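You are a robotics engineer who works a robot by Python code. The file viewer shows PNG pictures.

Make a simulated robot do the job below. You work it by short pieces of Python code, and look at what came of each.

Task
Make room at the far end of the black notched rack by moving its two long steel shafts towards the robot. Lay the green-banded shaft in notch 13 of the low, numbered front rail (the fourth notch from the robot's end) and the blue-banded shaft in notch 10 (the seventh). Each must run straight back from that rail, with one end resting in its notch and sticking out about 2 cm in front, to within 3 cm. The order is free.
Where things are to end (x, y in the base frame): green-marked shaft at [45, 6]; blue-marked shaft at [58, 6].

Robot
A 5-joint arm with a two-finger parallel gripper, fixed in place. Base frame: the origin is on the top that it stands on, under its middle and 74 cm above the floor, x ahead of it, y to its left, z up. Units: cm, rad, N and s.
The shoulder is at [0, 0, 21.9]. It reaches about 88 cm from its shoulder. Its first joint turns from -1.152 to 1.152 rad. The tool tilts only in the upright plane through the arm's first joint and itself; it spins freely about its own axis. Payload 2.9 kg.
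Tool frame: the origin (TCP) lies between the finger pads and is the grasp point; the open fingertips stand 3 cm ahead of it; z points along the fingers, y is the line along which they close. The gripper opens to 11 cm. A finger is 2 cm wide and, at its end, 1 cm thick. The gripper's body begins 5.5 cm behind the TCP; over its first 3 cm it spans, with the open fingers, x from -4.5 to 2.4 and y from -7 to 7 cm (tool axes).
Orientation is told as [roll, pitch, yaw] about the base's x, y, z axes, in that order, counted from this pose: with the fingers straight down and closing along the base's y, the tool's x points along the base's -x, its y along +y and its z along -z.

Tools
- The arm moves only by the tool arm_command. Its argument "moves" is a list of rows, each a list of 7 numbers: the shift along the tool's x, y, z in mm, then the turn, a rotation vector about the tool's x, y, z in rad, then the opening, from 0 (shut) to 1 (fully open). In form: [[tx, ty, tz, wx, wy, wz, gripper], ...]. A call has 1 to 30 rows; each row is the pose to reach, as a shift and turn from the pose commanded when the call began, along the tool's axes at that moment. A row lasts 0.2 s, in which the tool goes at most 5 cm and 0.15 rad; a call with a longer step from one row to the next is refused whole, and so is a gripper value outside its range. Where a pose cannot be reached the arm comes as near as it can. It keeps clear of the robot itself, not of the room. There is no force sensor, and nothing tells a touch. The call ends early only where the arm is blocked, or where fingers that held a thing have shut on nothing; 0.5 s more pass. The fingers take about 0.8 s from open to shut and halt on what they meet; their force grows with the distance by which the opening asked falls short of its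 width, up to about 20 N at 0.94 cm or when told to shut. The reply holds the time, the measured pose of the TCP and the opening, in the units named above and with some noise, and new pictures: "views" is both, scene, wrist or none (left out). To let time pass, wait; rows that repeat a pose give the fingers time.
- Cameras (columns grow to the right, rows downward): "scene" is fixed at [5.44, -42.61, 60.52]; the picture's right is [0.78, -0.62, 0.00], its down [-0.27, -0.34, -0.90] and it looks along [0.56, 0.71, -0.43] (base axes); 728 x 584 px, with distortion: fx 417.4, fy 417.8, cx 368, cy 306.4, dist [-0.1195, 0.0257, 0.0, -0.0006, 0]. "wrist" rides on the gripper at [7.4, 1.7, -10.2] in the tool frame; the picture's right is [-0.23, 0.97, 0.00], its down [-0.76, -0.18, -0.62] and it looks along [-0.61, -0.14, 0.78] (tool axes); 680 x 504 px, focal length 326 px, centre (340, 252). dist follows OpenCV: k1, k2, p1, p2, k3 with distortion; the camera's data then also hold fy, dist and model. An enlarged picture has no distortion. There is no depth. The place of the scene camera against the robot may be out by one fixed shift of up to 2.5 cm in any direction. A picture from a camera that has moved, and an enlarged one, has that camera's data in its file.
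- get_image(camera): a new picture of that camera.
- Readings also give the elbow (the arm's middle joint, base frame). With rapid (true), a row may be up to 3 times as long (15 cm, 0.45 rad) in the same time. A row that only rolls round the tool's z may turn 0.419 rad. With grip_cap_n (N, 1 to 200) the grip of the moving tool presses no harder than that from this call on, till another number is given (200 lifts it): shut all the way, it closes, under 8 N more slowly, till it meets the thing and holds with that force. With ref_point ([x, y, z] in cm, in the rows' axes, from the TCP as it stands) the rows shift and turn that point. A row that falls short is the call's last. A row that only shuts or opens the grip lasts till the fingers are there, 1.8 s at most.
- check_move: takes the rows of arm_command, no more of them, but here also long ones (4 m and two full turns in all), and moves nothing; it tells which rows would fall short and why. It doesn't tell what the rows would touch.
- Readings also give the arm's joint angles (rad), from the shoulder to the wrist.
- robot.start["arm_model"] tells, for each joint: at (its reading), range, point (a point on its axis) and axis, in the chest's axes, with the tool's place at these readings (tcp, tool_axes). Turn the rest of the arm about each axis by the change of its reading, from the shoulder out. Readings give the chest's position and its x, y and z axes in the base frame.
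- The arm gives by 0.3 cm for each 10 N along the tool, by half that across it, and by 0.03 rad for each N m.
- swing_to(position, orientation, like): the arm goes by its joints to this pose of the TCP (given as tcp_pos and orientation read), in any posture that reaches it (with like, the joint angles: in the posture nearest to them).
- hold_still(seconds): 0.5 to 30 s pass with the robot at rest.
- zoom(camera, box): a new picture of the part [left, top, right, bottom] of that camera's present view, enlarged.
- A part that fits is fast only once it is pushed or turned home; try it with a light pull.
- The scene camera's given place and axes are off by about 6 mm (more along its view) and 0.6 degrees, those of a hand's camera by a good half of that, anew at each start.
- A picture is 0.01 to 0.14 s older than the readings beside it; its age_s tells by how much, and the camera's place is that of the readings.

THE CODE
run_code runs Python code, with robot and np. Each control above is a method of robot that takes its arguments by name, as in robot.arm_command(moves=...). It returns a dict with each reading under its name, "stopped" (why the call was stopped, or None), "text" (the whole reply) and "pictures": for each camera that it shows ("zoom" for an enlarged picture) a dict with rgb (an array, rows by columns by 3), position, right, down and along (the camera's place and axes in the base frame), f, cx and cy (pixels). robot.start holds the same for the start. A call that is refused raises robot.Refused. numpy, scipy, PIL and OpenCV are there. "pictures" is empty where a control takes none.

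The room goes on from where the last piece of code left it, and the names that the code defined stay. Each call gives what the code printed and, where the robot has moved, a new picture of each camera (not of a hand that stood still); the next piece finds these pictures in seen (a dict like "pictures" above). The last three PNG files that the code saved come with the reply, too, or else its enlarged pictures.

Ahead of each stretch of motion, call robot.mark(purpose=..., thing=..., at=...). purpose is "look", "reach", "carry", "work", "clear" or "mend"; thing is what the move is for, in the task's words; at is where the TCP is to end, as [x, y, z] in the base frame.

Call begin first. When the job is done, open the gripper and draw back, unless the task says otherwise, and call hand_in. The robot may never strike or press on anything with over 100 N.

Request:
begin()

```text
The code runs in /workdir/runs/start0.
clock: 0.0
tcp_pos: [36.87, 4.13, 44.0]
orientation: [0.0, 0.0, 0.0]
grip_width: 11.01
joint angles: [-0.113, 0.03, 0.0, 1.382, 0.0, 1.73, 0.113]
elbow: [4.02, 0.24, 55.63]
chest position: [0.04, 0.06, 21.79]
chest axes: [[1.0, 0.0, 0.0], [0.0, 1.0, 0.0], [0.0, 0.0, 1.0]]
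at 0 s; pictures: scene, wrist
```

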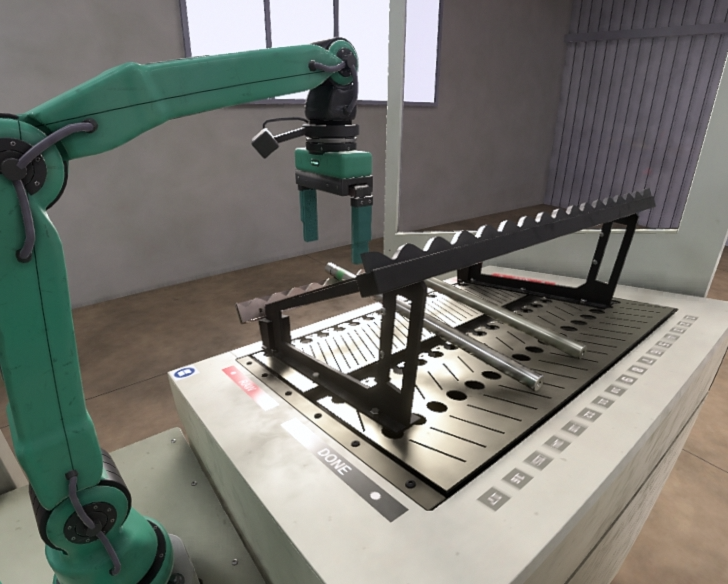

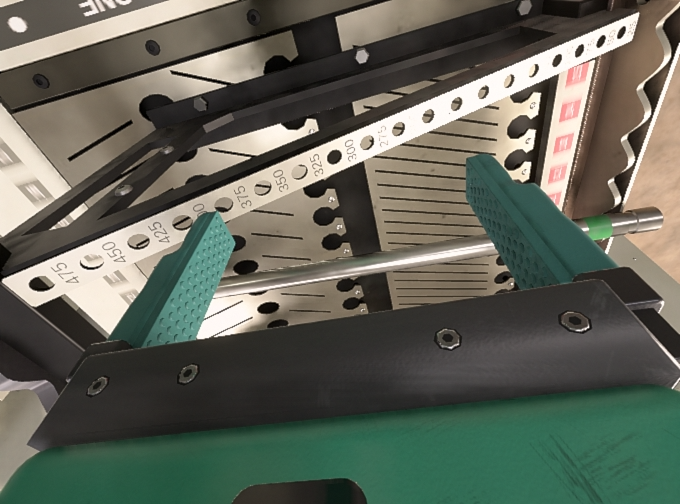

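```python
import pprint
from PIL import Image
s=robot.start
for k,v in s.items():
    if k!='pictures': print(k, v)
for c,p in s['pictures'].items():
    print(c,{k:v for k,v in p.items() if k!='rgb'})
def sv(p,n): Image.fromarray(p['rgb']).save(n)
z=robot.zoom(camera='scene',box=[220,170,480,380]); z1=z['pictures']['zoom']; sv(z1,'z1.png'); print({k:v for k,v in z1.items() if k!='rgb'}, z1['rgb'].shape)
z=robot.zoom(camera='scene',box=[420,170,700,400]); z2=z['pictures']['zoom']; sv(z2,'z2.png')
z=robot.zoom(camera='scene',box=[310,230,440,330]); z3=z['pictures']['zoom']; sv(z3,'z3.png')
```

```text
stopped None
text clock: 0.0
tcp_pos: [36.87, 4.13, 44.0]
orientation: [0.0, 0.0, 0.0]
grip_width: 11.01
joint angles: [-0.113, 0.03, 0.0, 1.382, 0.0, 1.73, 0.113]
elbow: [4.02, 0.24, 55.63]
chest position: [0.04, 0.06, 21.79]
chest axes: [[1.0, 0.0, 0.0], [0.0, 1.0, 0.0], [0.0, 0.0, 1.0]]
clock 0.0
tcp_pos [36.87, 4.13, 44.0]
orientation [0.0, 0.0, 0.0]
grip_width 11.01
joint angles [-0.113, 0.03, 0.0, 1.382, 0.0, 1.73, 0.113]
elbow [4.02, 0.24, 55.63]
chest position [0.04, 0.06, 21.79]
chest axes [[1.0, 0.0, 0.0], [0.0, 1.0, 0.0], [0.0, 0.0, 1.0]]
arm_model {'at': [-0.11292, 0.03019, 0.0, 1.38178, 0.0, 1.72962, 0.11292], 'range': [[-1.11701, 1.11701], [-1.46608, 2.05949], [0.0, 0.0], [0.03491, 2.56563], [0.0, 0.0], [-1.8675, 2.16421], [-3.00197, 3.00197]], 'point': [[0.0, 0.0, -11.9], [0.0, 0.0, 0.0], [0.31, 0.03, 10.2], [3.91, 0.44, 33.9], [14.12, 1.6, 38.49], [36.81, 4.18, 42.15], [36.81, 4.18, 35.55]], 'axis': [[0.0, 0.0, -1.0], [-0.1127, 0.9936, 0.0], [0.0, 0.0, 0.0], [-0.1127, 0.9936, 0.0], [0.0, 0.0, 0.0], [-0.1127, 0.9936, 0.0], [0.0, 0.0, -1.0]], 'slides': [False, False, False, False, False, False, False], 'tcp': [36.81, 4.18, 22.05], 'tool_axes': [[-1.0, -0.0001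, 0.0], [-0.0001, 1.0, 0.0], [0.0, 0.0, -1.0]]}
scene {'position': array([  5.44, -42.61,  60.52]), 'right': array([ 0.7837, -0.6211,  0.    ]), 'down': array([-0.2688, -0.3391, -0.9015]), 'along': array([ 0.5599,  0.7066, -0.4327]), 'f': 417.4, 'cx': 368.0, 'cy': 306.4, 'fy': 417.8, 'dist': array([-0.1195,  0.0257,  0.    , -0.0006,  0.    ]), 'model': 'radial', 'age_s': 0.046}
wrist {'position': array([29.52,  5.9 , 54.05]), 'right': array([ 2.262e-01,  9.741e-01, -9.000e-04]), 'down': array([ 0.7621, -0.1764,  0.623 ]), 'along': array([ 0.6067, -0.1416, -0.7822]), 'f': 325.8, 'cx': 340.0, 'cy': 252.0, 'age_s': 0.04}
{'position': array([  5.44, -42.61,  60.52]), 'right': array([ 0.7837, -0.6211,  0.    ]), 'down': array([-0.2688, -0.3391, -0.9015]), 'along': array([ 0.5599,  0.7066, -0.4327]), 'f': 1128.1, 'cx': 414.7, 'cy': 378.5, 'age_s': 0.046} (581, 728, 3)
at 0 s; pictures: z1.png, z2.png, z3.png
```

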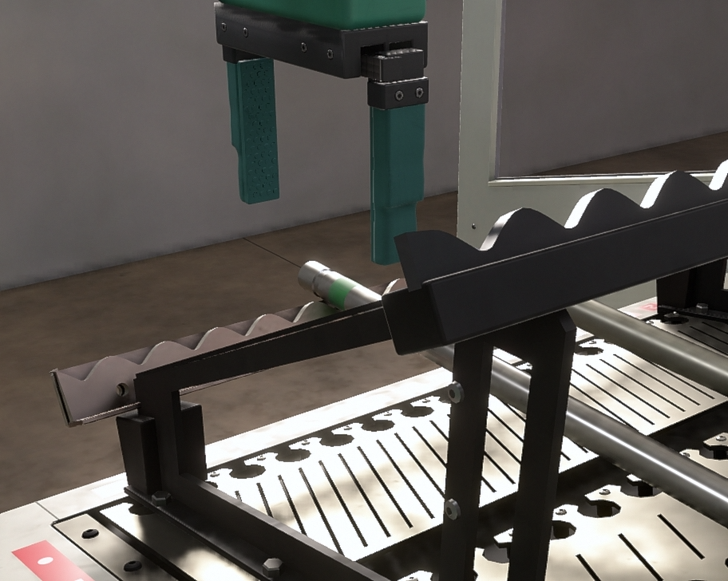

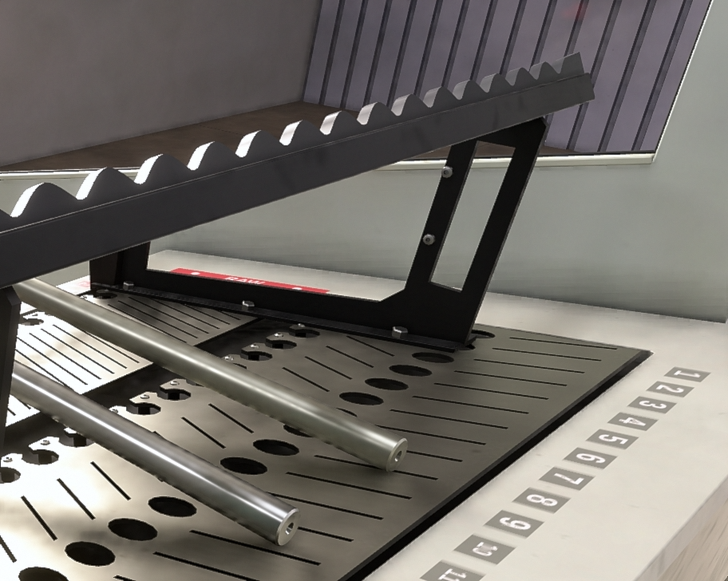

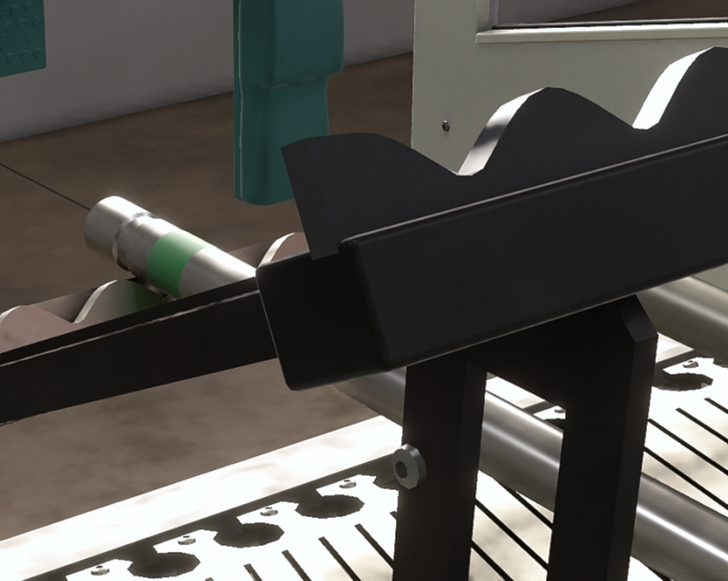

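```python
import cv2
S0=s['pictures']['scene']; W0=s['pictures']['wrist']
def ray(p,u,v):
    if 'dist' in p and p['dist'] is not None:
        K=np.array([[p['f'],0,p['cx']],[0,p.get('fy',p['f']),p['cy']],[0,0,1]])
        x,y=cv2.undistortPointsIter(np.array([[[u,v]]],float),K,np.array(p['dist']),None,None,(3,100,1e-9))[0,0]
    else:
        x=(u-p['cx'])/p['f']; y=(v-p['cy'])/p.get('fy',p['f'])
    d=np.array(p['right'])*x+np.array(p['down'])*y+np.array(p['along'])
    return np.array(p['position'],float), d/np.linalg.norm(d)
def proj(p,P):
    P=np.atleast_2d(np.array(P,float))-p['position']
    x=P@p['right']/(P@p['along']); y=P@p['down']/(P@p['along'])
    if 'dist' in p and p['dist'] is not None:
        k1,k2,p1,p2,k3=p['dist']; r2=x*x+y*y; g=1+k1*r2+k2*r2**2+k3*r2**3
        x,y=x*g+2*p1*x*y+p2*(r2+2*x*x), y*g+p1*(r2+2*y*y)+2*p2*x*y
    return np.c_[x*p['f']+p['cx'],y*p.get('fy',p['f'])+p['cy']]
def tri(*obs):
    A=np.zeros((3,3));b=np.zeros(3);R=[ray(*o) for o in obs]
    for o,d in R:
        M=np.eye(3)-np.outer(d,d);A+=M;b+=M@o
    P=np.linalg.solve(A,b)
    return P.round(2),[round(float(np.linalg.norm(np.cross(P-o,d))),2) for o,d in R]
def hit(p,u,v,ax,val):
    o,d=ray(p,u,v); return (o+d*(val-o[ax])/d[ax]).round(2)
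def zoom(c,box,n):
    p=robot.zoom(camera=c,box=box)['pictures']['zoom']; sv(p,n); return p
w1=zoom('wrist',[480,0,680,270],'w1.png')
w2=zoom('wrist',[0,130,340,380],'w2.png')
w3=zoom('wrist',[560,170,680,260],'w3.png')
```

```text
at 0 s; pictures: w1.png, w2.png, w3.png
```

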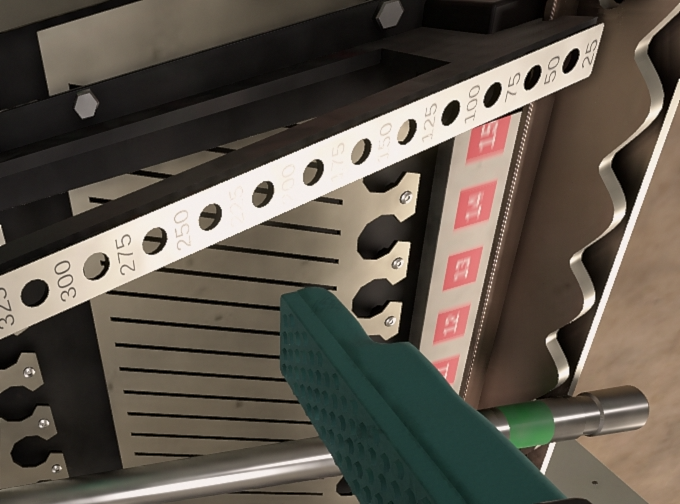

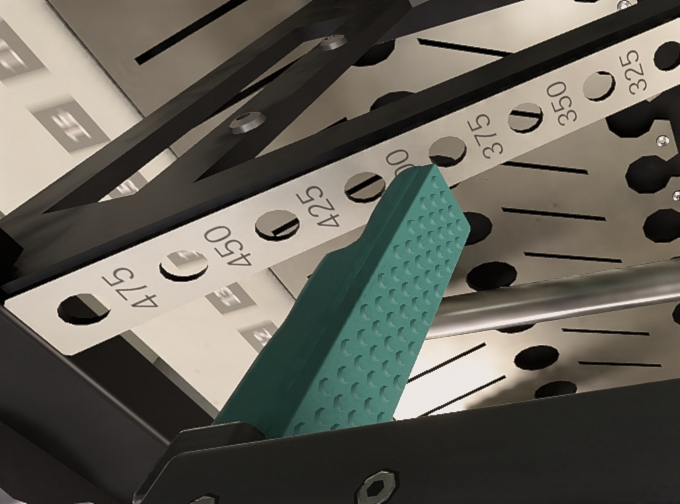

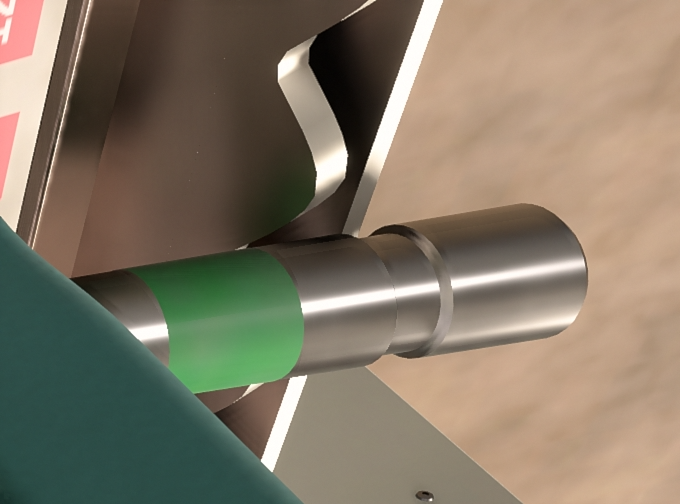

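```python
print(tri((w3,225,320),(z3,177,263)))
print(tri((w3,555,272),(z3,102,221)))
for sy in (-1,1):
  for dx in (-1,1):
    for w in (5.5,6.5):
      P=[36.87+dx,4.13+sy*w,41]
      print(P,proj(z1,P).round(0),proj(z3,P).round(0),proj(W0,P).round(0))
a=zoom('scene',[280,160,400,270],'a.png')
b=zoom('scene',[490,320,610,410],'b.png')
c=zoom('scene',[220,265,350,365],'c.png')
```

```text
(array([52.55, 26.15, 28.  ]), [0.15, 0.15])
(array([52.33, 30.92, 28.41]), [0.11, 0.11])
[35.87, -1.37, 41] [[378. 284.]] [[249. 244.]] [[218. 209.]]
[35.87, -2.37, 41] [[391. 290.]] [[275. 257.]] [[199. 213.]]
[37.87, -1.37, 41] [[411. 275.]] [[316. 226.]] [[236. 242.]]
[37.87, -2.37, 41] [[423. 281.]] [[342. 238.]] [[218. 246.]]
[35.87, 9.629999999999999, 41] [[259. 228.]] [[  4. 130.]] [[462. 157.]]
[35.87, 10.629999999999999, 41] [[250. 224.]] [[-15. 121.]] [[487. 152.]]
[37.87, 9.629999999999999, 41] [[290. 222.]] [[ 67. 116.]] [[462. 198.]]
[37.87, 10.629999999999999, 41] [[280. 217.]] [[ 48. 107.]] [[485. 194.]]
at 0 s; pictures: a.png, b.png, c.png
```

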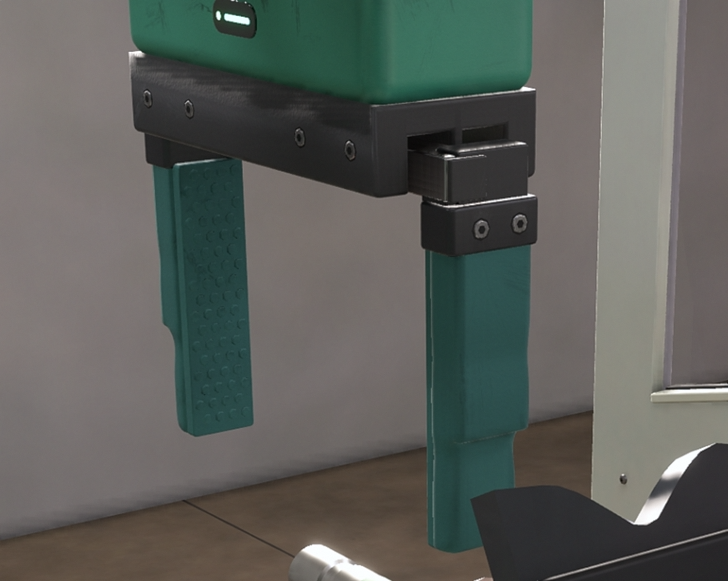

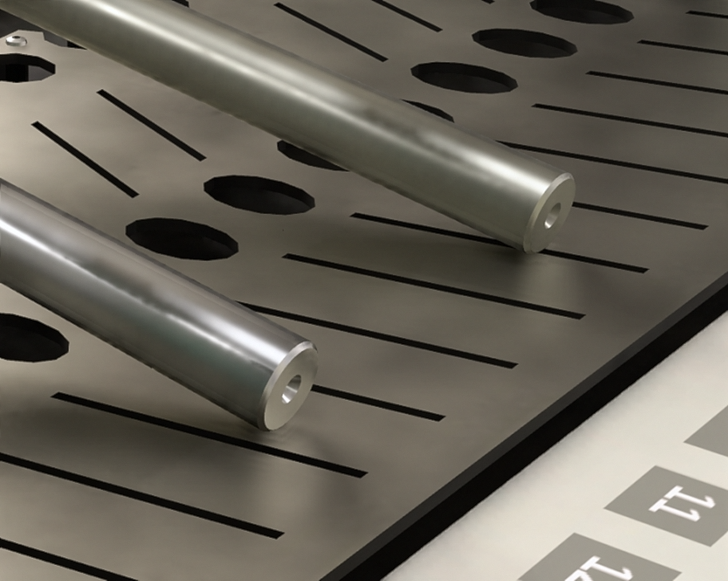

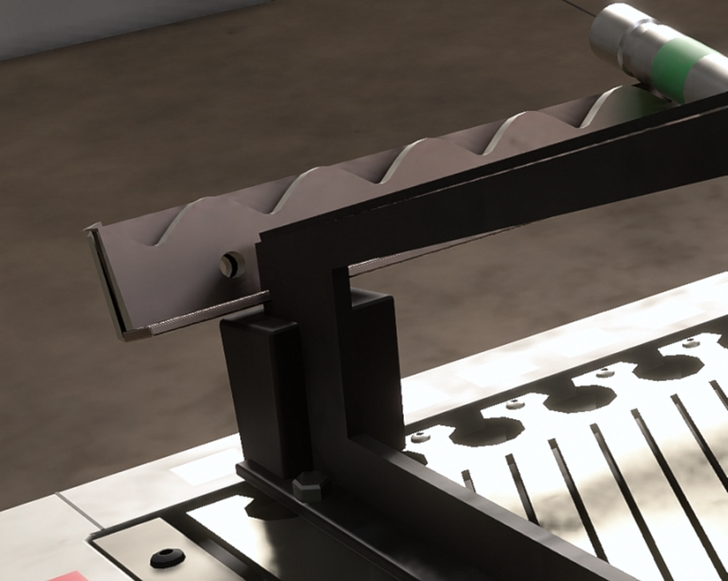

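```python
d=zoom('scene',[230,330,450,520],'d.png')
w4=zoom('wrist',[0,0,300,220],'w4.png')
w5=zoom('wrist',[280,0,560,210],'w5.png')
```

```text
at 0 s; pictures: d.png, w4.png, w5.png
```

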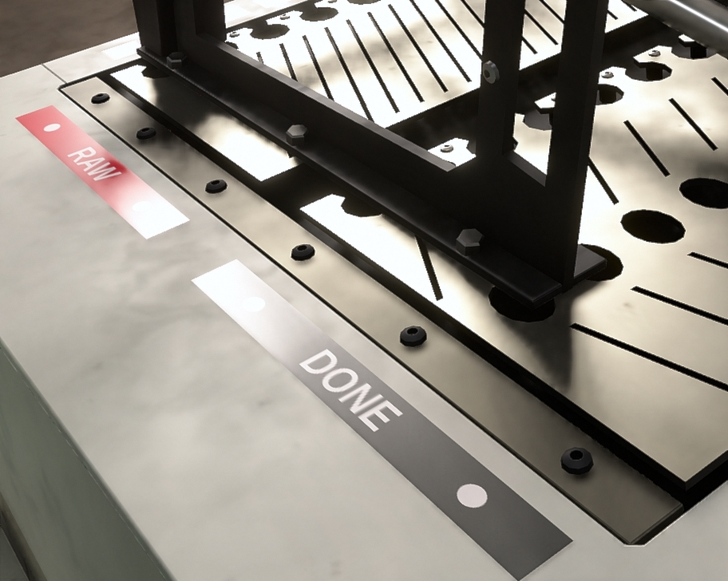

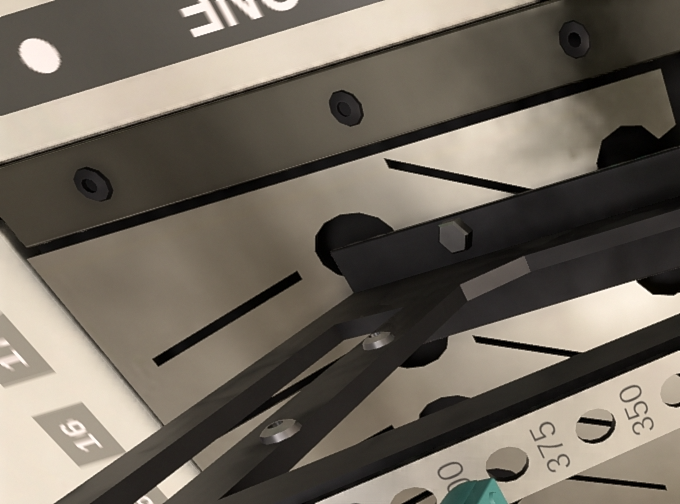

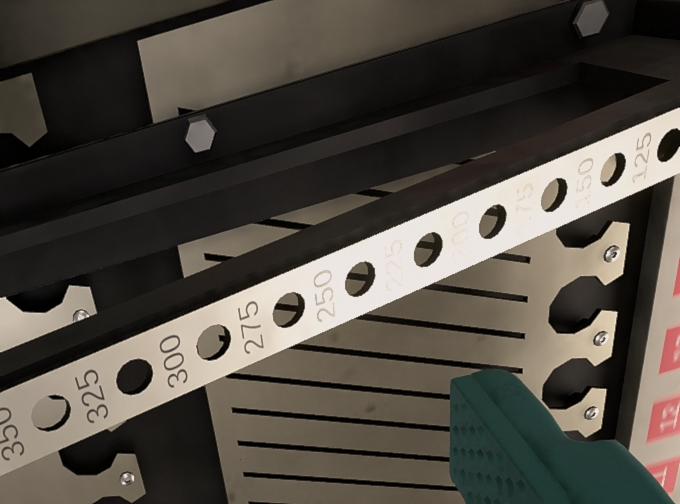

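```python
from scipy.optimize import least_squares
from scipy.spatial.transform import Rotation as Rot
pairs={'dot':((w4,40,55.5),(d,472,495.5)),
's1':((w4,90,184.5),(d,577,455)),'s2':((w4,344,108),(d,413,331)),'s3':((w4,574,40),(d,302,248)),
'b1':((w4,452.5,237),(d,469,236)),'b2':((w5,200.5,135),(d,296,130)),'b3':((w5,592.5,18),(d,176,57)),
'band':((w3,225,320),(z3,177,263)),
'n15':((w1,657,85),(c,275,213)),'n14':((w1,618,205),(c,385,182)),'n13':((w1,588,297),(c,487,154)),'n12':((w3,330,180),(c,583,127)),
}
for k,v in pairs.items(): print(k,tri(*v))
def adj(p,t,r):
    q=dict(p);R=Rot.from_rotvec(r).as_matrix()
    q['position']=p['position']+t
    for k in('right','down','along'): q[k]=R@p[k]
    return q
known=[((a,194,436),[35.87,9.63,41]),((a,254,425),[37.87,9.63,41]),((a,428,545),[35.87,-1.37,41])]
def res(x):
    out=[]
    for k,(o1,o2) in pairs.items():
        w=0.3 if k[0]=='n' else 1
        A,da=ray(*o1);B,db=ray(adj(o2[0],x[:3],x[3:6]),*o2[1:])
        n=np.cross(da,db);n/=np.linalg.norm(n);out.append(w*(A-B)@n/0.15)
    for o,P in known:
        B,db=ray(adj(o[0],x[:3],x[3:6]),*o[1:]); out+=list(np.cross(np.array(P)-B,db)/0.15)
    return np.r_[out,x[:3]/1.4,x[3:6]/0.007]
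r=least_squares(res,np.zeros(6));X=r.x;print(X.round(3),r.fun.round(1))
def SC(p): return adj(p,X[:3],X[3:6])
for k,(o1,o2) in pairs.items(): print(k,tri(o1,(SC(o2[0]),)+o2[1:]))
for zz in (16,17,18,19):print(hit(SC(b),292,388,2,zz),hit(SC(b),553,214,2,zz))
```

```text
dot (array([ 25.49, -19.  ,  23.03]), [0.26, 0.26])
s1 (array([ 29.38, -20.23,  23.38]), [0.14, 0.14])
s2 (array([ 29.29, -10.23,  22.  ]), [0.2, 0.2])
s3 (array([29.21, -1.39, 20.76]), [0.29, 0.29])
b1 (array([34.17, -7.99, 23.22]), [0.13, 0.13])
b2 (array([33.96,  6.85, 21.14]), [0.24, 0.24])
b3 (array([33.82, 21.35, 18.94]), [0.33, 0.33])
band (array([52.55, 26.15, 28.  ]), [0.15, 0.15])
n15 (array([37.64, 29.7 , 24.93]), [0.65, 0.65])
n14 (array([42.19, 29.55, 25.1 ]), [0.73, 0.73])
n13 (array([46.48, 29.33, 25.28]), [0.72, 0.72])
n12 (array([50.83, 29.19, 25.47]), [0.78, 0.78])
[ 1.055e+00  7.800e-01 -1.509e+00 -5.000e-03 -2.000e-03  1.000e-03] [ 0.8  0.4 -0.1 -0.   0.2 -0.3 -1.2 -1.1  0.9  1.8  2.3  3.1  0.4 -0.3
 -0.2  0.2 -0.1 -0.1 -0.2 -0.1 -0.6  0.8  0.6 -1.1 -0.7 -0.3  0.2]
dot (array([ 25.65, -19.23,  22.89]), [0.06, 0.06])
s1 (array([ 29.47, -20.43,  23.23]), [0.03, 0.03])
s2 (array([ 29.47, -10.55,  21.57]), [0.01, 0.01])
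s3 (array([29.47, -1.68, 20.06]), [0.0, 0.0])
b1 (array([34.36, -8.3 , 22.65]), [0.02, 0.02])
b2 (array([34.36,  6.77, 20.08]), [0.02, 0.02])
b3 (array([34.38, 21.8 , 17.44]), [0.09, 0.09])
band (array([54.4 , 27.87, 25.79]), [0.08, 0.08])
n15 (array([38.62, 31.18, 22.85]), [0.24, 0.24])
n14 (array([43.51, 31.31, 22.8 ]), [0.46, 0.46])
n13 (array([48.1 , 31.24, 22.89]), [0.58, 0.58])
n12 (array([52.69, 31.13, 23.08]), [0.78, 0.78])
[ 66.47 -14.81  16.  ] [ 82.83 -14.9   16.  ]
[ 65.08 -15.43  17.  ] [ 81.06 -15.53  17.  ]
[ 63.68 -16.06  18.  ] [ 79.28 -16.16  18.  ]
[ 62.29 -16.69  19.  ] [ 77.51 -16.78  19.  ]
at 0 s; pictures: none, as the robot has not moved
```

```python
pairs.update({'n15':((w1,637,50),(c,275,213)),'n14':((w1,600,166),(c,385,182)),'n13':((w1,571,261),(c,487,154)),'n12':((w3,279,68),(c,583,127))})
r=least_squares(res,np.zeros(6));X=r.x;print(X.round(3),r.fun.round(1))
for k,(o1,o2) in pairs.items(): print(k,tri(o1,(SC(o2[0]),)+o2[1:]))
for zz in (23,23.5,24,24.5):print(hit(SC(b),292,388,2,zz),hit(SC(b),553,214,2,zz))
print('end',tri((w3,555,272),(SC(z3),102,221)))
# top bar and high rail
for u,v in[(137,374),(385,297)]: print('bar',hit(SC(z1),u,v,0,35))
for u,v in[(281,147),(257,268),(341,241),(386,369),(290,390)]: print('rail',hit(SC(z3),u,v,0,30.3))
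e=zoom('scene',[370,0,728,300],'e.png')
f=zoom('scene',[395,240,525,340],'f.png')
```

```text
[ 1.059e+00  3.560e-01 -1.367e+00 -5.000e-03 -1.000e-03  5.000e-03] [ 0.4 -0.  -0.1  0.2  0.2  0.2 -0.2 -0.  -0.4 -0.3 -0.2 -0.1  0.4 -0.2
  0.2  0.2 -0.   0.2 -0.4 -0.1 -0.8  0.8  0.3 -1.  -0.7 -0.2  0.8]
dot (array([ 25.65, -19.38,  22.72]), [0.03, 0.03])
s1 (array([ 29.5 , -20.59,  23.07]), [0.0, 0.0])
s2 (array([ 29.47, -10.64,  21.39]), [0.01, 0.01])
s3 (array([29.46, -1.71, 19.88]), [0.02, 0.02])
b1 (array([34.38, -8.37, 22.49]), [0.02, 0.02])
b2 (array([34.34,  6.79, 19.91]), [0.02, 0.02])
b3 (array([34.34, 21.93, 17.22]), [0.01, 0.01])
band (array([54.31, 27.87, 25.78]), [0.0, 0.0])
n15 (array([37.  , 28.75, 24.1 ]), [0.09, 0.09])
n14 (array([41.4 , 28.69, 24.12]), [0.09, 0.09])
n13 (array([45.82, 28.79, 24.03]), [0.06, 0.06])
n12 (array([50.17, 28.78, 24.04]), [0.03, 0.03])
[ 56.7  -19.36  23.  ] [ 70.4 -19.4  23. ]
[ 56.   -19.68  23.5 ] [ 69.52 -19.71  23.5 ]
[ 55.31 -20.    24.  ] [ 68.64 -20.03  24.  ]
[ 54.61 -20.31  24.5 ] [ 67.75 -20.34  24.5 ]
end (array([54.45, 33.4 , 25.86]), [0.0, 0.0])
bar [35.   25.13 25.26]
bar [35.   -3.83 40.13]
rail [ 30.3  -10.72  45.81]
rail [30.3  -9.97 43.26]
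rail [ 30.3  -12.46  44.55]
rail [ 30.3  -13.75  42.55]
rail [ 30.3  -10.97  41.14]
at 0 s; pictures: e.png, f.png
```

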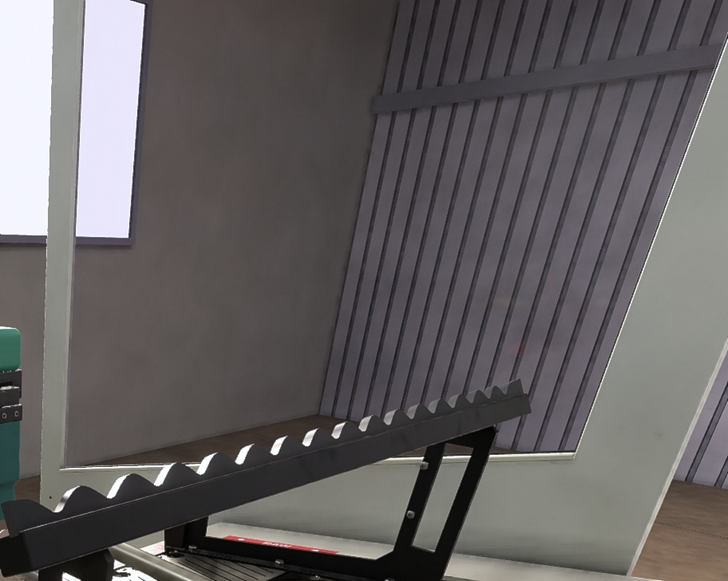

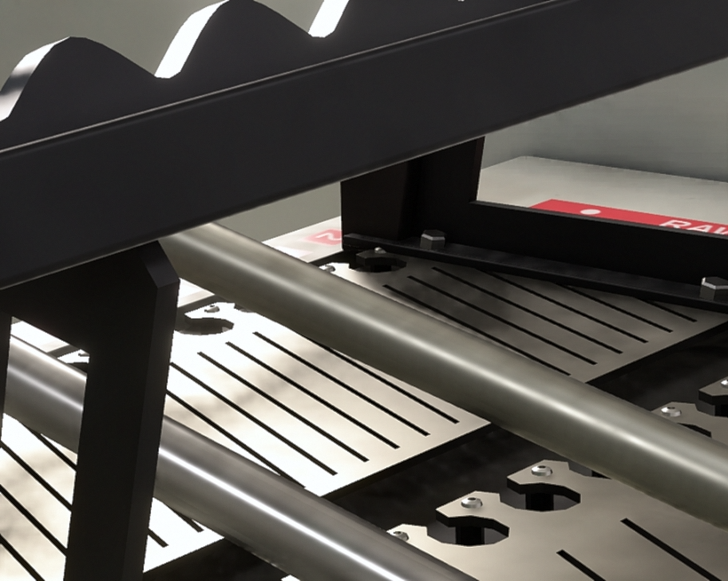

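```python
def hitp(p,u,v,P0,n):
    o,dd=ray(p,u,v); n=np.array(n,float); return (o+dd*((np.array(P0)-o)@n)/(dd@n)).round(2)
P0=[35,25.13,25.26]; n=[0,40.13-25.26,25.13+3.83]
for p,u,v in[(w2,5,300),(w2,68,354),(w1,603,24),(w1,588,78),(w2,83,309),(w1,571,62)]: print(hitp(p,u,v,P0,n))
# gripper body
for u,v in[(131,52),(374,106),(376,196),(134,130)]: print('body',hit(SC(a),u,v,0,36.87-2.35))
def Rtool(yaw,pitch=0,roll=0): return Rot.from_euler('xyz',[roll,pitch,yaw]).as_matrix()@np.diag([-1,1,-1.])
def wcam(P,yaw):
    R=Rtool(yaw);return dict(position=np.array(P)+R@[7.4,1.7,-10.2],right=R@[-.2262,.9741,0],down=R@[-.7621,-.1764,-.623],along=R@[-.6067,-.1416,.7822],f=325.8,cx=340,cy=252)
for P,yaw in[([46,5.5,44],0.5),([48,5.8,44],0.7),([50,6,44],0.9),([51,6,43],1.1),([54,6.5,44],1.57),([54,6.5,34],1.57)]:
    print(P,yaw,proj(wcam(P,yaw),[[67.6,34,26],[54.4,34,26],[58.8,29,24],[45.8,29,24],[54.4,-20.3,24.4],[67.6,-20.3,24.4]]).round(0).tolist())
```

```text
[ 35.72 -10.7   43.66]
[ 37.49 -10.72  43.67]
[35.64 27.05 24.27]
[37.48 27.04 24.28]
[36.62 -9.87 43.23]
[36.56 25.74 24.95]
body [34.52  9.32 51.61]
body [34.52 -1.63 51.61]
body [34.52 -1.62 49.65]
body [34.52  9.46 49.65]
[46, 5.5, 44] 0.5 [[499.0, 330.0], [565.0, 258.0], [497.0, 266.0], [570.0, 170.0], [33.0, 119.0], [68.0, 236.0]]
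[48, 5.8, 44] 0.7 [[456.0, 338.0], [529.0, 276.0], [466.0, 275.0], [550.0, 193.0], [-12.0, 17.0], [8.0, 167.0]]
[50, 6, 44] 0.9 [[417.0, 342.0], [497.0, 291.0], [438.0, 281.0], [531.0, 213.0], [-40.0, -119.0], [-48.0, 71.0]]
[51, 6, 43] 1.1 [[378.0, 352.0], [463.0, 312.0], [409.0, 295.0], [508.0, 242.0], [-55.0, -275.0], [-111.0, -44.0]]
[54, 6.5, 44] 1.57 [[290.0, 336.0], [384.0, 322.0], [343.0, 291.0], [445.0, 274.0], [162.0, -655.0], [-119.0, -476.0]]
[54, 6.5, 34] 1.57 [[279.0, 408.0], [394.0, 395.0], [344.0, 358.0], [469.0, 341.0], [-183.0, -1917.0], [-727.0, -1097.0]]
at 0 s; pictures: none, as the robot has not moved
```

```python
cmd={'P':np.array([36.86,4.18,43.95]),'R':Rtool(0),'g':1.0}
def rows_for(poses):
    out=[]
    for P,R,g in poses:
        t=cmd['R'].T@(np.array(P)-cmd['P'])*10
        w=Rot.from_matrix(cmd['R'].T@R).as_rotvec()
        out.append([float(x) for x in (*t,*w,g)])
    return out
def run(poses,**kw):
    r=robot.arm_command(moves=rows_for(poses),**kw)
    cmd.update(P=np.array(poses[-1][0],float),R=poses[-1][1],g=poses[-1][2])
    print(r['text']); print('stopped',r['stopped']); return r
def ease(t): return t*t*(3-2*t)
A=cmd['P'].copy();B=np.array([51.5,6.2,43.5])
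poses=[(A+(B-A)*ease(t),Rtool(0.17*ease(t)),1-0.4*ease(t)) for t in np.linspace(0,1,8)[1:]]
print(proj(wcam(B,0.17),[[67.6,34,26],[54.4,34,26],[54.4,-20.3,24.4],[67.6,-20.3,24.4]]).round())
print(robot.check_move(moves=rows_for(poses+[([54.3,6.6,32],Rtool(np.pi/2),.55),([54.3,6.6,25],Rtool(np.pi/2),.55),([45.5,6,25],Rtool(np.pi/2),.55),([67.6,6.6,25],Rtool(np.pi/2),.55)]))['text'])
robot.mark(purpose='reach',thing='green-banded shaft',at=[54.3,6.6,25.1])
r=run(poses)
```

```text
[[604. 252.]
 [675. 128.]
 [ 59. 157.]
 [125. 264.]]
would fall short: row 11 (row 11: the arm is stretched; short by 3.7 cm and 0.0 rad; no clear posture reaches the last pose from here; it does with the tool turned by [0.0, -0.524, 0.0] rad about the base axes)
clock: 2.1
tcp_pos: [51.31, 6.21, 43.48]
orientation: [0.0, -0.001, 0.172]
grip_width: 6.48
joint angles: [-0.119, 0.578, 0.0, 0.628, 0.0, 1.934, -0.052]
elbow: [20.97, 2.71, 48.64]
joints allow a turn about the tool's z of: [2.967, -2.967]
chest position: [0.04, 0.06, 21.79]
chest axes: [[1.0, 0.0, 0.0], [0.0, 1.0, 0.0], [0.0, 0.0, 1.0]]
stopped None
at 2 s; pictures: scene, wrist
```

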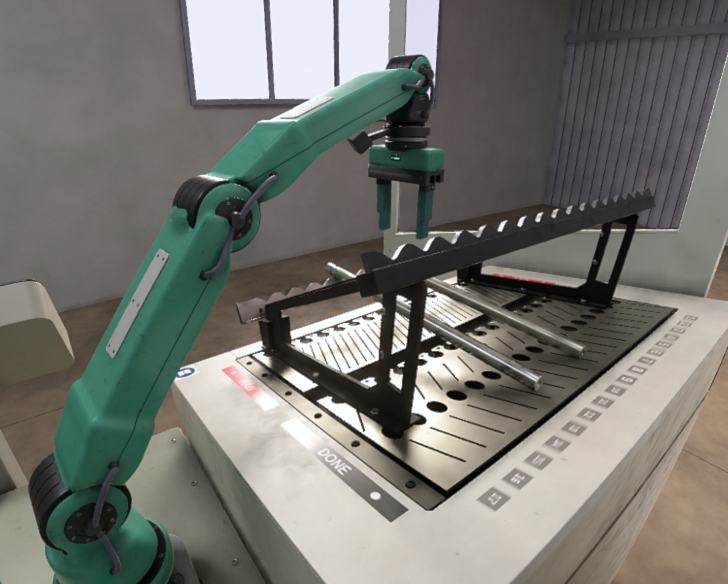

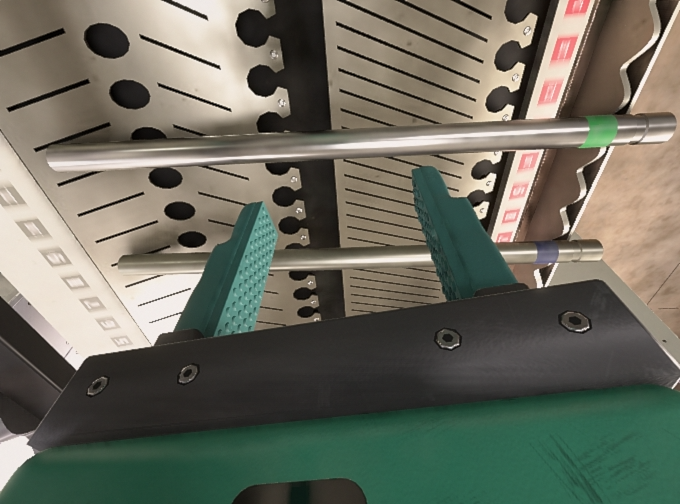

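```python
W1=seen['wrist'];S1=seen['scene']
print({k:v for k,v in W1.items() if k!='rgb'})
g1=zoom('wrist',[560,70,680,160],'g1.png')
g2=zoom('wrist',[20,120,230,290],'g2.png')
g3=zoom('wrist',[490,160,660,295],'g3.png')
for p in(g1,g2,g3):print({k:v for k,v in p.items() if k!='rgb'})
```

```text
{'position': array([43.89,  6.61, 53.65]), 'right': array([ 5.940e-02,  9.982e-01, -3.000e-04]), 'down': array([ 0.7799, -0.0462,  0.6242]), 'along': array([ 0.623 , -0.0373, -0.7813]), 'f': 325.8, 'cx': 340.0, 'cy': 252.0, 'age_s': 0.047}
{'position': array([43.89,  6.61, 53.65]), 'right': array([ 5.940e-02,  9.982e-01, -3.000e-04]), 'down': array([ 0.7799, -0.0462,  0.6242]), 'along': array([ 0.623 , -0.0373, -0.7813]), 'f': 1824.5, 'cx': -1224.0, 'cy': 1019.2, 'age_s': 0.047}
{'position': array([43.89,  6.61, 53.65]), 'right': array([ 5.940e-02,  9.982e-01, -3.000e-04]), 'down': array([ 0.7799, -0.0462,  0.6242]), 'along': array([ 0.623 , -0.0373, -0.7813]), 'f': 965.9, 'cx': 977.4, 'cy': 391.3, 'age_s': 0.047}
{'position': array([43.89,  6.61, 53.65]), 'right': array([ 5.940e-02,  9.982e-01, -3.000e-04]), 'down': array([ 0.7799, -0.0462,  0.6242]), 'along': array([ 0.623 , -0.0373, -0.7813]), 'f': 1216.3, 'cx': -537.3, 'cy': 343.5, 'age_s': 0.047}
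at 2 s; pictures: g1.png, g2.png, g3.png
```

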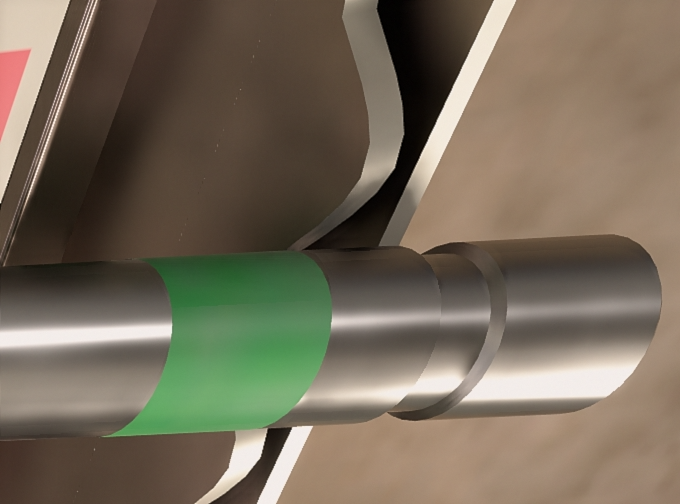

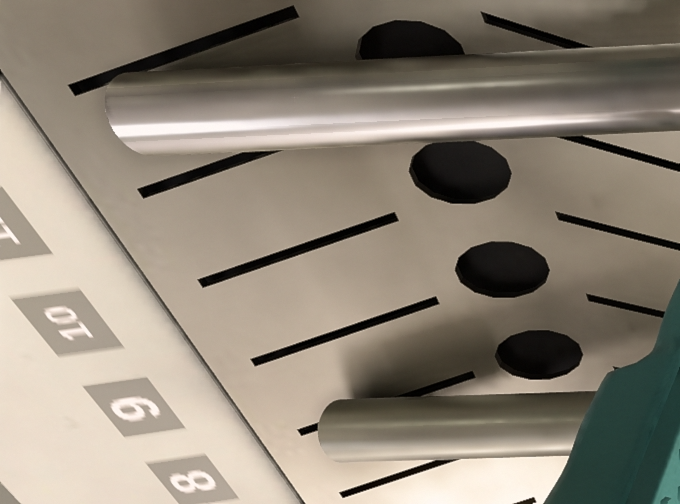

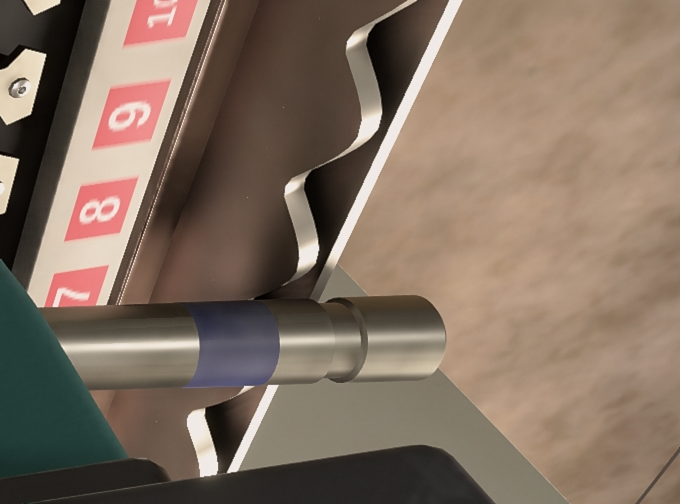

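```python
a2=zoom('scene',[350,150,470,245],'a2.png')
g4=zoom('wrist',[480,0,680,140],'g4.png')
g5=zoom('wrist',[0,0,300,200],'g5.png')
```

```text
at 2 s; pictures: a2.png, g4.png, g5.png
```

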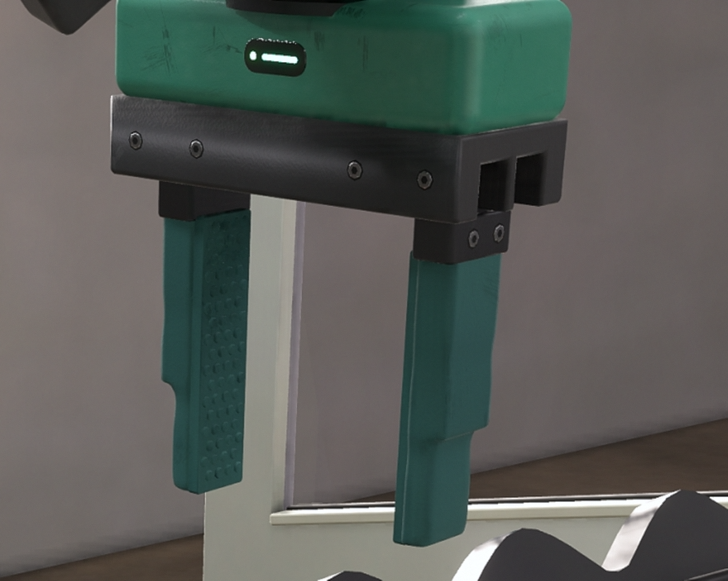

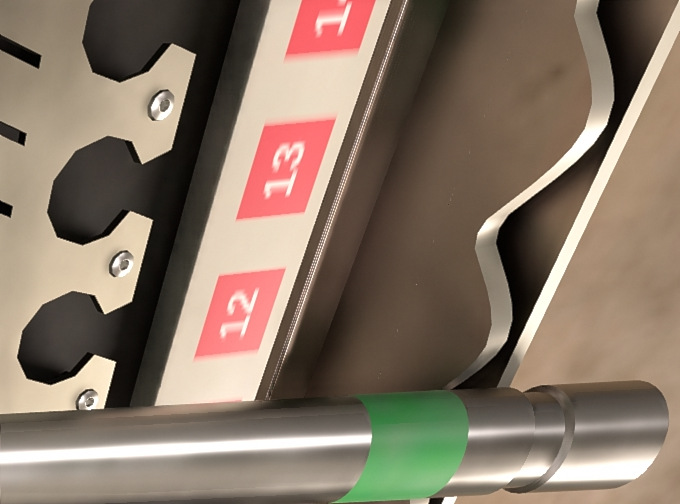

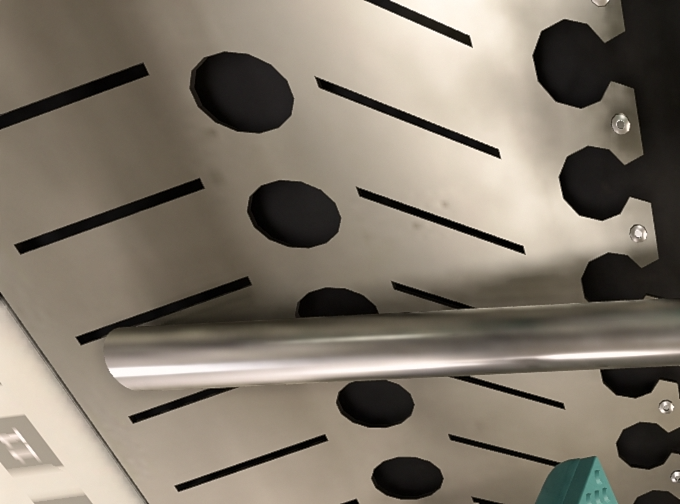

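```python
T0=(np.array([36.86,4.16,43.97]),Rtool(0));T1=(np.array([51.36,6.21,43.48]),Rtool(0.171))
def WC(p,T,x):
    return adj(p,T[1]@x[6:9],T[1]@x[9:12])
kind={}
for p in(W0,w1,w2,w3,w4,w5):kind[id(p)]=T0
for p in(W1,g1,g2,g3,g4,g5):kind[id(p)]=T1
def C(p,x=None):
    x=XX if x is None else x
    return WC(p,kind[id(p)],x) if id(p) in kind else adj(p,x[:3],x[3:6])
pts={k:list(v) for k,v in pairs.items() if k!='band'}
pts['n12'].append((g4,477,240))
for i,(p,q) in enumerate([((366,474),(72,90)),((52,396),(297,11)),((443,418),(140,193)),((516,365),(201,283)),((584,316),(253,362)),((283,256),(437,300)),((647,270),(300,433)),((352,215),(474,374)),((706,227),(342,494)),((182,239),(461,172)),((259,195),(502,269))]):
    pts['sl%d'%i]=[(b,*p),(g2,*q)]
pts['grear']=[(b,292,388),(g2,131,113)];pts['brear']=[(b,553,214),(g2,337,430)]
pts['gfront']=[(g1,602,322),(w3,548,270),(z3,99,220)]
pts['gband']=[(g1,281,340),(w3,267,314),(z3,162,255)]
for o1 in [(406,197),(397,263),(390,321)]:
    print([tri((w1,*o1),(g4,*o2))[0].tolist() for o2 in [(161,104),(122,264),(88,400)]],[tri((w1,*o1),(SC(c),*o2))[0].tolist() for o2 in [(420,436),(516,403),(606,372),(691,342)]])
```

```text
[[49.46, 31.62, 0.81], [62.67, 48.51, -34.48], [124.12, 126.76, -198.1]] [[42.29, 25.22, 15.18], [43.94, 24.45, 15.74], [45.06, 23.06, 17.02], [45.69, 21.18, 18.86]]
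[[47.88, 24.43, 15.8], [55.22, 31.77, 0.47], [72.16, 48.66, -34.87]] [[43.77, 24.56, 16.26], [46.18, 24.89, 15.55], [47.99, 24.45, 15.7], [49.2, 23.33, 16.64]]
[[46.99, 20.42, 24.22], [51.98, 24.52, 15.68], [60.89, 31.81, 0.43]] [[44.15, 22.73, 18.7], [47.37, 24.07, 16.86], [50.03, 24.66, 15.83], [52.07, 24.5, 15.66]]
at 2 s; pictures: none, as the robot has not moved
```

```python
pts['sc1']=[(w1,406,197),(c,516,402)]
pts['sc2']=[(w1,397,263),(g4,161.5,104),(c,606,371)]
pts['sc3']=[(w1,390,321),(g4,122,264),(c,691,341)]
def tp(T,v): return T[0]+T[1]@np.array(v,float)
known=[((a,194,436),tp(T0,[1,5.5,3])),((a,254,425),tp(T0,[-1,5.5,3])),((a,428,545),tp(T0,[1,-5.5,3])),
((a2,199,493),tp(T1,[1,3.27,3])),((a2,242,481),tp(T1,[-1,3.27,3])),((a2,393,541),tp(T1,[1,-3.27,3])),
((w5,451,378),tp(T0,[1,5.5,3])),((w2,434,165),tp(T0,[1,-5.5,3])),((w2,471,230),tp(T0,[-1,-5.5,3])),((w1,281,373),tp(T0,[-1,5.5,3]))]
names=list(pts)
XX=np.r_[X,np.zeros(6)]
P_=np.array([tri(*[(C(p),u,v) for p,u,v in pts[k]])[0] for k in names])
def res2(x):
    out=[];cams={}
    def cc(p):
        if id(p) not in cams: cams[id(p)]=C(p,x)
        return cams[id(p)]
    for k,P in zip(names,x[13:].reshape(-1,3)):
        sg=0.004 if k[0]=='n' else (0.003 if k in('grear','brear','gfront','gband') else 0.0015)
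        for p,u,v in pts[k]: out+=list((proj(cc(p),P)[0]-[u,v])/p['f']/sg)
    for (p,u,v),P in known: out+=list((proj(cc(p),P+[0,0,x[12]])[0]-[u,v])/p['f']/(0.005 if id(p) in kind else 0.0015))
    return np.r_[out,x[:3]/1.4,x[3:6]/0.007,x[6:9]/0.25,x[9:12]/0.004,x[12]/0.1]
r=least_squares(res2,np.r_[XX,0,P_.ravel()]);XX=r.x[:12];print(r.x[:13].round(3),np.sqrt(np.mean(r.fun**2)),np.abs(r.fun).max())
PT=dict(zip(names,r.x[13:].reshape(-1,3)))
for k in names:print(k,PT[k].round(2))
zf=PT['gfront'][2]
print('bfront',hit(C(g3),424,337,2,zf))
zn=PT['n12'][2]
for u,v in[(347,45),(285,188),(188,418)]:print('notch',hit(C(g3),u,v,2,zn))
print('tooth',tri((C(g1),368,140),(C(c),628,87)))
print('dia',hit(C(g1),300,250,2,zf),hit(C(g1),262,429,2,zf))
o,d1=ray(C(g1),300,250);o,d2=ray(C(g1),262,429);print(np.linalg.norm(d1-d2)*np.linalg.norm(PT['gband']-o))
```

```text
[ 2.328e+00  2.172e+00 -1.406e+00 -1.200e-02  7.000e-03  7.000e-03
  2.400e-02 -1.640e-01  2.350e-01 -5.000e-03 -6.000e-03 -2.000e-03
  4.500e-02] 2.4126505421284046 15.081388026917121
dot [ 26.01 -18.48  23.47]
s1 [ 29.71 -19.65  23.82]
s2 [ 29.66 -10.08  22.18]
s3 [29.66 -1.47 20.66]
b1 [34.41 -7.91 23.23]
b2 [34.4   6.78 20.58]
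b3 [34.43 21.72 17.68]
n15 [37.01 28.66 24.21]
n14 [41.44 28.71 24.11]
n13 [45.92 28.87 23.95]
n12 [50.31 28.88 23.95]
sl0 [ 53.67 -21.78  24.31]
sl1 [ 52.11 -14.6   23.03]
sl2 [ 57.15 -21.78  24.31]
sl3 [ 60.67 -21.77  24.27]
sl4 [ 64.17 -21.79  24.27]
sl5 [ 62.6  -14.61  23.04]
sl6 [ 67.7  -21.78  24.26]
sl7 [ 66.14 -14.6   22.99]
sl8 [ 71.17 -21.76  24.21]
sl9 [ 58.31 -12.35  22.71]
sl10 [ 62.31 -12.42  22.61]
grear [ 54.11 -19.5   25.29]
brear [ 66.93 -19.43  25.14]
gfront [54.47 33.32 25.85]
gband [54.47 28.69 25.75]
sc1 [43.91 24.35 16.07]
sc2 [48.03 24.46 15.86]
sc3 [52.1  24.54 15.77]
bfront [67.62 33.33 25.85]
notch [59.09 28.88 23.95]
notch [63.44 28.85 23.95]
notch [72.28 28.89 23.95]
tooth (array([52.01, 28.92, 25.16]), [0.24, 0.24])
dia [53.13 28.3  25.85] [55.83 28.96 25.85]
2.5267181226296453
at 2 s; pictures: none, as the robot has not moved
```

```python
def showres(r):
    i=0
    for k in names:
        n=2*len(pts[k]);print(k,r.fun[i:i+n].round(1));i+=n
    for o,P in known: print(o[1:],r.fun[i:i+2].round(1));i+=2
    print(r.fun[i:].round(1))
showres(r)
print({k:v for k,v in d.items() if k!='rgb'},{k:v for k,v in b.items() if k!='rgb'},{k:v for k,v in a2.items() if k!='rgb'})
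```

```text
dot [ 0.  -0.2  0.3 -0.1]
s1 [-0.1  0.4 -0.5  0.2]
s2 [-0.   0.1 -0.1  0. ]
s3 [ 0.1 -0.3  0.7 -0.1]
b1 [ 0.1 -0.3  0.5 -0.2]
b2 [ 0.1 -0.3  0.8 -0.2]
b3 [-0.   0.  -0.1  0. ]
n15 [-0.   0.2 -0.7 -0. ]
n14 [-0.   0.1 -0.4  0.1]
n13 [ 0. -0.  0. -0.]
n12 [ 0.  -0.2  0.4 -0.2 -0.   0. ]
sl0 [ 1.6 -1.2  0.4 -1. ]
sl1 [ 3.  -1.7  0.8 -1.6]
sl2 [ 1.7 -1.5  0.5 -1.2]
sl3 [ 1.6 -1.5  0.4 -1.2]
sl4 [ 1.6 -1.7  0.5 -1.4]
sl5 [ 2.8 -2.4  0.8 -2. ]
sl6 [ 1.8 -2.1  0.5 -1.7]
sl7 [ 2.5 -2.4  0.7 -1.9]
sl8 [ 1.6 -2.   0.5 -1.6]
sl9 [-15.1  10.4  -4.    9. ]
sl10 [-12.8  10.1  -3.4   8.4]
grear [ 1.2 -0.9  0.3 -0.8]
brear [ 1.  -1.1  0.3 -0.8]
gfront [ 0.1  0.1 -0.1 -0.5  1.1 -0.6]
gband [-0.1 -0.2  0.3 -0.3  1.6 -0.4]
sc1 [-0.  0. -0.  0.]
sc2 [ 0.2  0.1 -0.  -0.2  0.6  0.3]
sc3 [ 0.   0.   0.2 -0.2  1.1  0.1]
(194, 436) [-0.6  0.4]
(254, 425) [ 0.1 -0.3]
(428, 545) [0.1 1.5]
(199, 493) [ 0.8 -1. ]
(242, 481) [ 1.9 -1.8]
(393, 541) [ 1.4 -0.8]
(451, 378) [ 0.2 -0.4]
(434, 165) [ 0.8 -1.2]
(471, 230) [ 0.8 -0.2]
(281, 373) [-0.1 -0.6]
[ 1.7  1.6 -1.  -1.7  0.9  1.   0.1 -0.7  0.9 -1.3 -1.5 -0.4  0.4]
{'position': array([  5.44, -42.61,  60.52]), 'right': array([ 0.7837, -0.6211,  0.    ]), 'down': array([-0.2688, -0.3391, -0.9015]), 'along': array([ 0.5599,  0.7066, -0.4327]), 'f': 1215.2, 'cx': 449.8, 'cy': -68.8, 'age_s': 0.046} {'position': array([  5.44, -42.61,  60.52]), 'right': array([ 0.7837, -0.6211,  0.    ]), 'down': array([-0.2688, -0.3391, -0.9015]), 'along': array([ 0.5599,  0.7066, -0.4327]), 'f': 2317.5, 'cx': -684.8, 'cy': -49.7, 'age_s': 0.046} {'position': array([  5.44, -42.61,  60.52]), 'right': array([ 0.7837, -0.6211,  0.    ]), 'down': array([-0.2688, -0.3391, -0.9015]), 'along': array([ 0.5599,  0.7066, -0.4327]), 'f': 2459.3, 'cx': 109.6, 'cy': 943.7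, 'age_s': 0.053}
at 2 s; pictures: none, as the robot has not moved
```

```python
pts['sl9']=[(b,182,239),(g2,502,269)];pts['sl10']=[(b,259,195),(g2,539,354)]
r=least_squares(res2,r.x);XX=r.x[:12];print(r.x[:13].round(3),np.sqrt(np.mean(r.fun**2)),np.abs(r.fun).max())
PT=dict(zip(names,r.x[13:].reshape(-1,3)))
for k in names:print(k,PT[k].round(2))
zf=PT['gfront'][2]
print('bfront',hit(C(g3),424,337,2,zf))
zn=PT['n12'][2]
for u,v in[(347,45),(285,188),(188,418)]:print('notch',hit(C(g3),u,v,2,zn))
print('tooth',tri((C(g1),368,140),(C(c),628,87)))
o,d1=ray(C(g1),300,250);o,d2=ray(C(g1),262,429);print(np.linalg.norm(d1-d2)*np.linalg.norm(PT['gband']-o))
# outer plate top edge: line along x, intersect in y-z
def yz(o1,o2):
    A,da=ray(*o1);B,db=ray(*o2);t=np.linalg.solve(np.c_[da[1:],-db[1:]],(B-A)[1:]);return (A+da*t[0]).round(2)
print('outer plate',yz((C(g1),385,235),(C(c),360,157)),yz((C(g1),402,240),(C(c),360,156)))
print('tooth',yz((C(g1),370,140),(C(c),628,87)),yz((C(g1),404,140),(C(c),618,86)))
```

```text
[ 1.503e+00  1.191e+00 -1.463e+00 -8.000e-03  1.000e-03  5.000e-03
  1.400e-02 -7.300e-02  2.120e-01 -4.000e-03 -2.000e-03  0.000e+00
  4.100e-02] 0.3712203077288753 1.0927467016080867
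dot [ 25.8  -18.92  22.95]
s1 [ 29.57 -20.11  23.3 ]
s2 [ 29.53 -10.32  21.67]
s3 [29.54 -1.55 20.17]
b1 [34.37 -8.11 22.76]
b2 [34.35  6.82 20.19]
b3 [34.36 21.84 17.44]
n15 [36.94 28.67 24.19]
n14 [41.33 28.64 24.17]
n13 [45.76 28.74 24.07]
n12 [50.22 28.84 23.95]
sl0 [ 53.73 -22.29  23.9 ]
sl1 [ 52.13 -14.95  22.63]
sl2 [ 57.28 -22.3   23.89]
sl3 [ 60.87 -22.3   23.85]
sl4 [ 64.43 -22.31  23.84]
sl5 [ 62.81 -14.98  22.63]
sl6 [ 68.03 -22.31  23.83]
sl7 [ 66.41 -14.98  22.58]
sl8 [ 71.58 -22.3   23.78]
sl9 [ 61.93 -12.34  22.13]
sl10 [ 65.94 -12.33  22.1 ]
grear [ 54.19 -19.97  24.89]
brear [ 67.25 -19.92  24.73]
gfront [54.37 33.23 25.87]
gband [54.37 28.63 25.77]
sc1 [43.84 24.37 15.96]
sc2 [47.93 24.44 15.83]
sc3 [52.   24.5  15.75]
bfront [67.45 33.19 25.87]
notch [58.98 28.81 23.95]
notch [63.31 28.77 23.95]
notch [72.09 28.78 23.95]
tooth (array([51.89, 28.68, 25.39]), [0.27, 0.27])
2.5190558433622354
outer plate [53.36 30.54 24.48] [53.51 30.97 24.31]
tooth [51.85 29.3  24.93] [51.91 29.9  24.8 ]
at 2 s; pictures: none, as the robot has not moved
```

```python
def clip(t): return min(1,max(0,t))
A=cmd['P'].copy();G=np.array([54.2,6.5,25.3])
poses=[]
N=20
for i in range(1,N+1):
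    t=i/N;e1=ease(clip(i/15))
    P=A+(G-A)*e1
    P[2]=A[2]+(G[2]-A[2])*ease(t**1.35)
    poses.append((P,Rtool(0.17+(np.pi/2-0.17)*e1),0.6-0.08*e1))
    print(P.round(1),round(0.17+(np.pi/2-0.17)*e1,2))
print(robot.check_move(moves=rows_for(poses))['text'])
robot.mark(purpose='reach',thing='green-banded shaft',at=G.tolist())
r=run(poses)
```

```text
[51.5  6.2 43.5] 0.19
[51.6  6.2 43.4] 0.24
[51.8  6.2 43.2] 0.32
[52.   6.3 42.8] 0.42
[52.2  6.3 42.3] 0.53
[52.5  6.3 41.7] 0.66
[52.7  6.3 40.8] 0.8
[53.   6.4 39.8] 0.94
[53.2  6.4 38.6] 1.08
[53.5  6.4 37.3] 1.21
[53.7  6.4 35.9] 1.33
[53.9  6.5 34.4] 1.43
[54.1  6.5 32.8] 1.5
[54.2  6.5 31.2] 1.55
[54.2  6.5 29.7] 1.57
[54.2  6.5 28.4] 1.57
[54.2  6.5 27.1] 1.57
[54.2  6.5 26.2] 1.57
[54.2  6.5 25.5] 1.57
[54.2  6.5 25.3] 1.57
every row is in reach
clock: 6.7
tcp_pos: [54.12, 6.47, 25.33]
orientation: [0.003, -0.001, 1.572]
grip_width: 5.92
joint angles: [-0.119, 0.565, 0.0, 1.199, 0.0, 1.382, -1.45]
elbow: [20.67, 2.73, 49.12]
joints allow a turn about the tool's z of: [4.363, -1.396]
chest position: [0.04, 0.06, 21.79]
chest axes: [[1.0, 0.0, 0.0], [0.0, 1.0, 0.0], [0.0, 0.0, 1.0]]
stopped None
at 7 s; pictures: scene, wrist
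```

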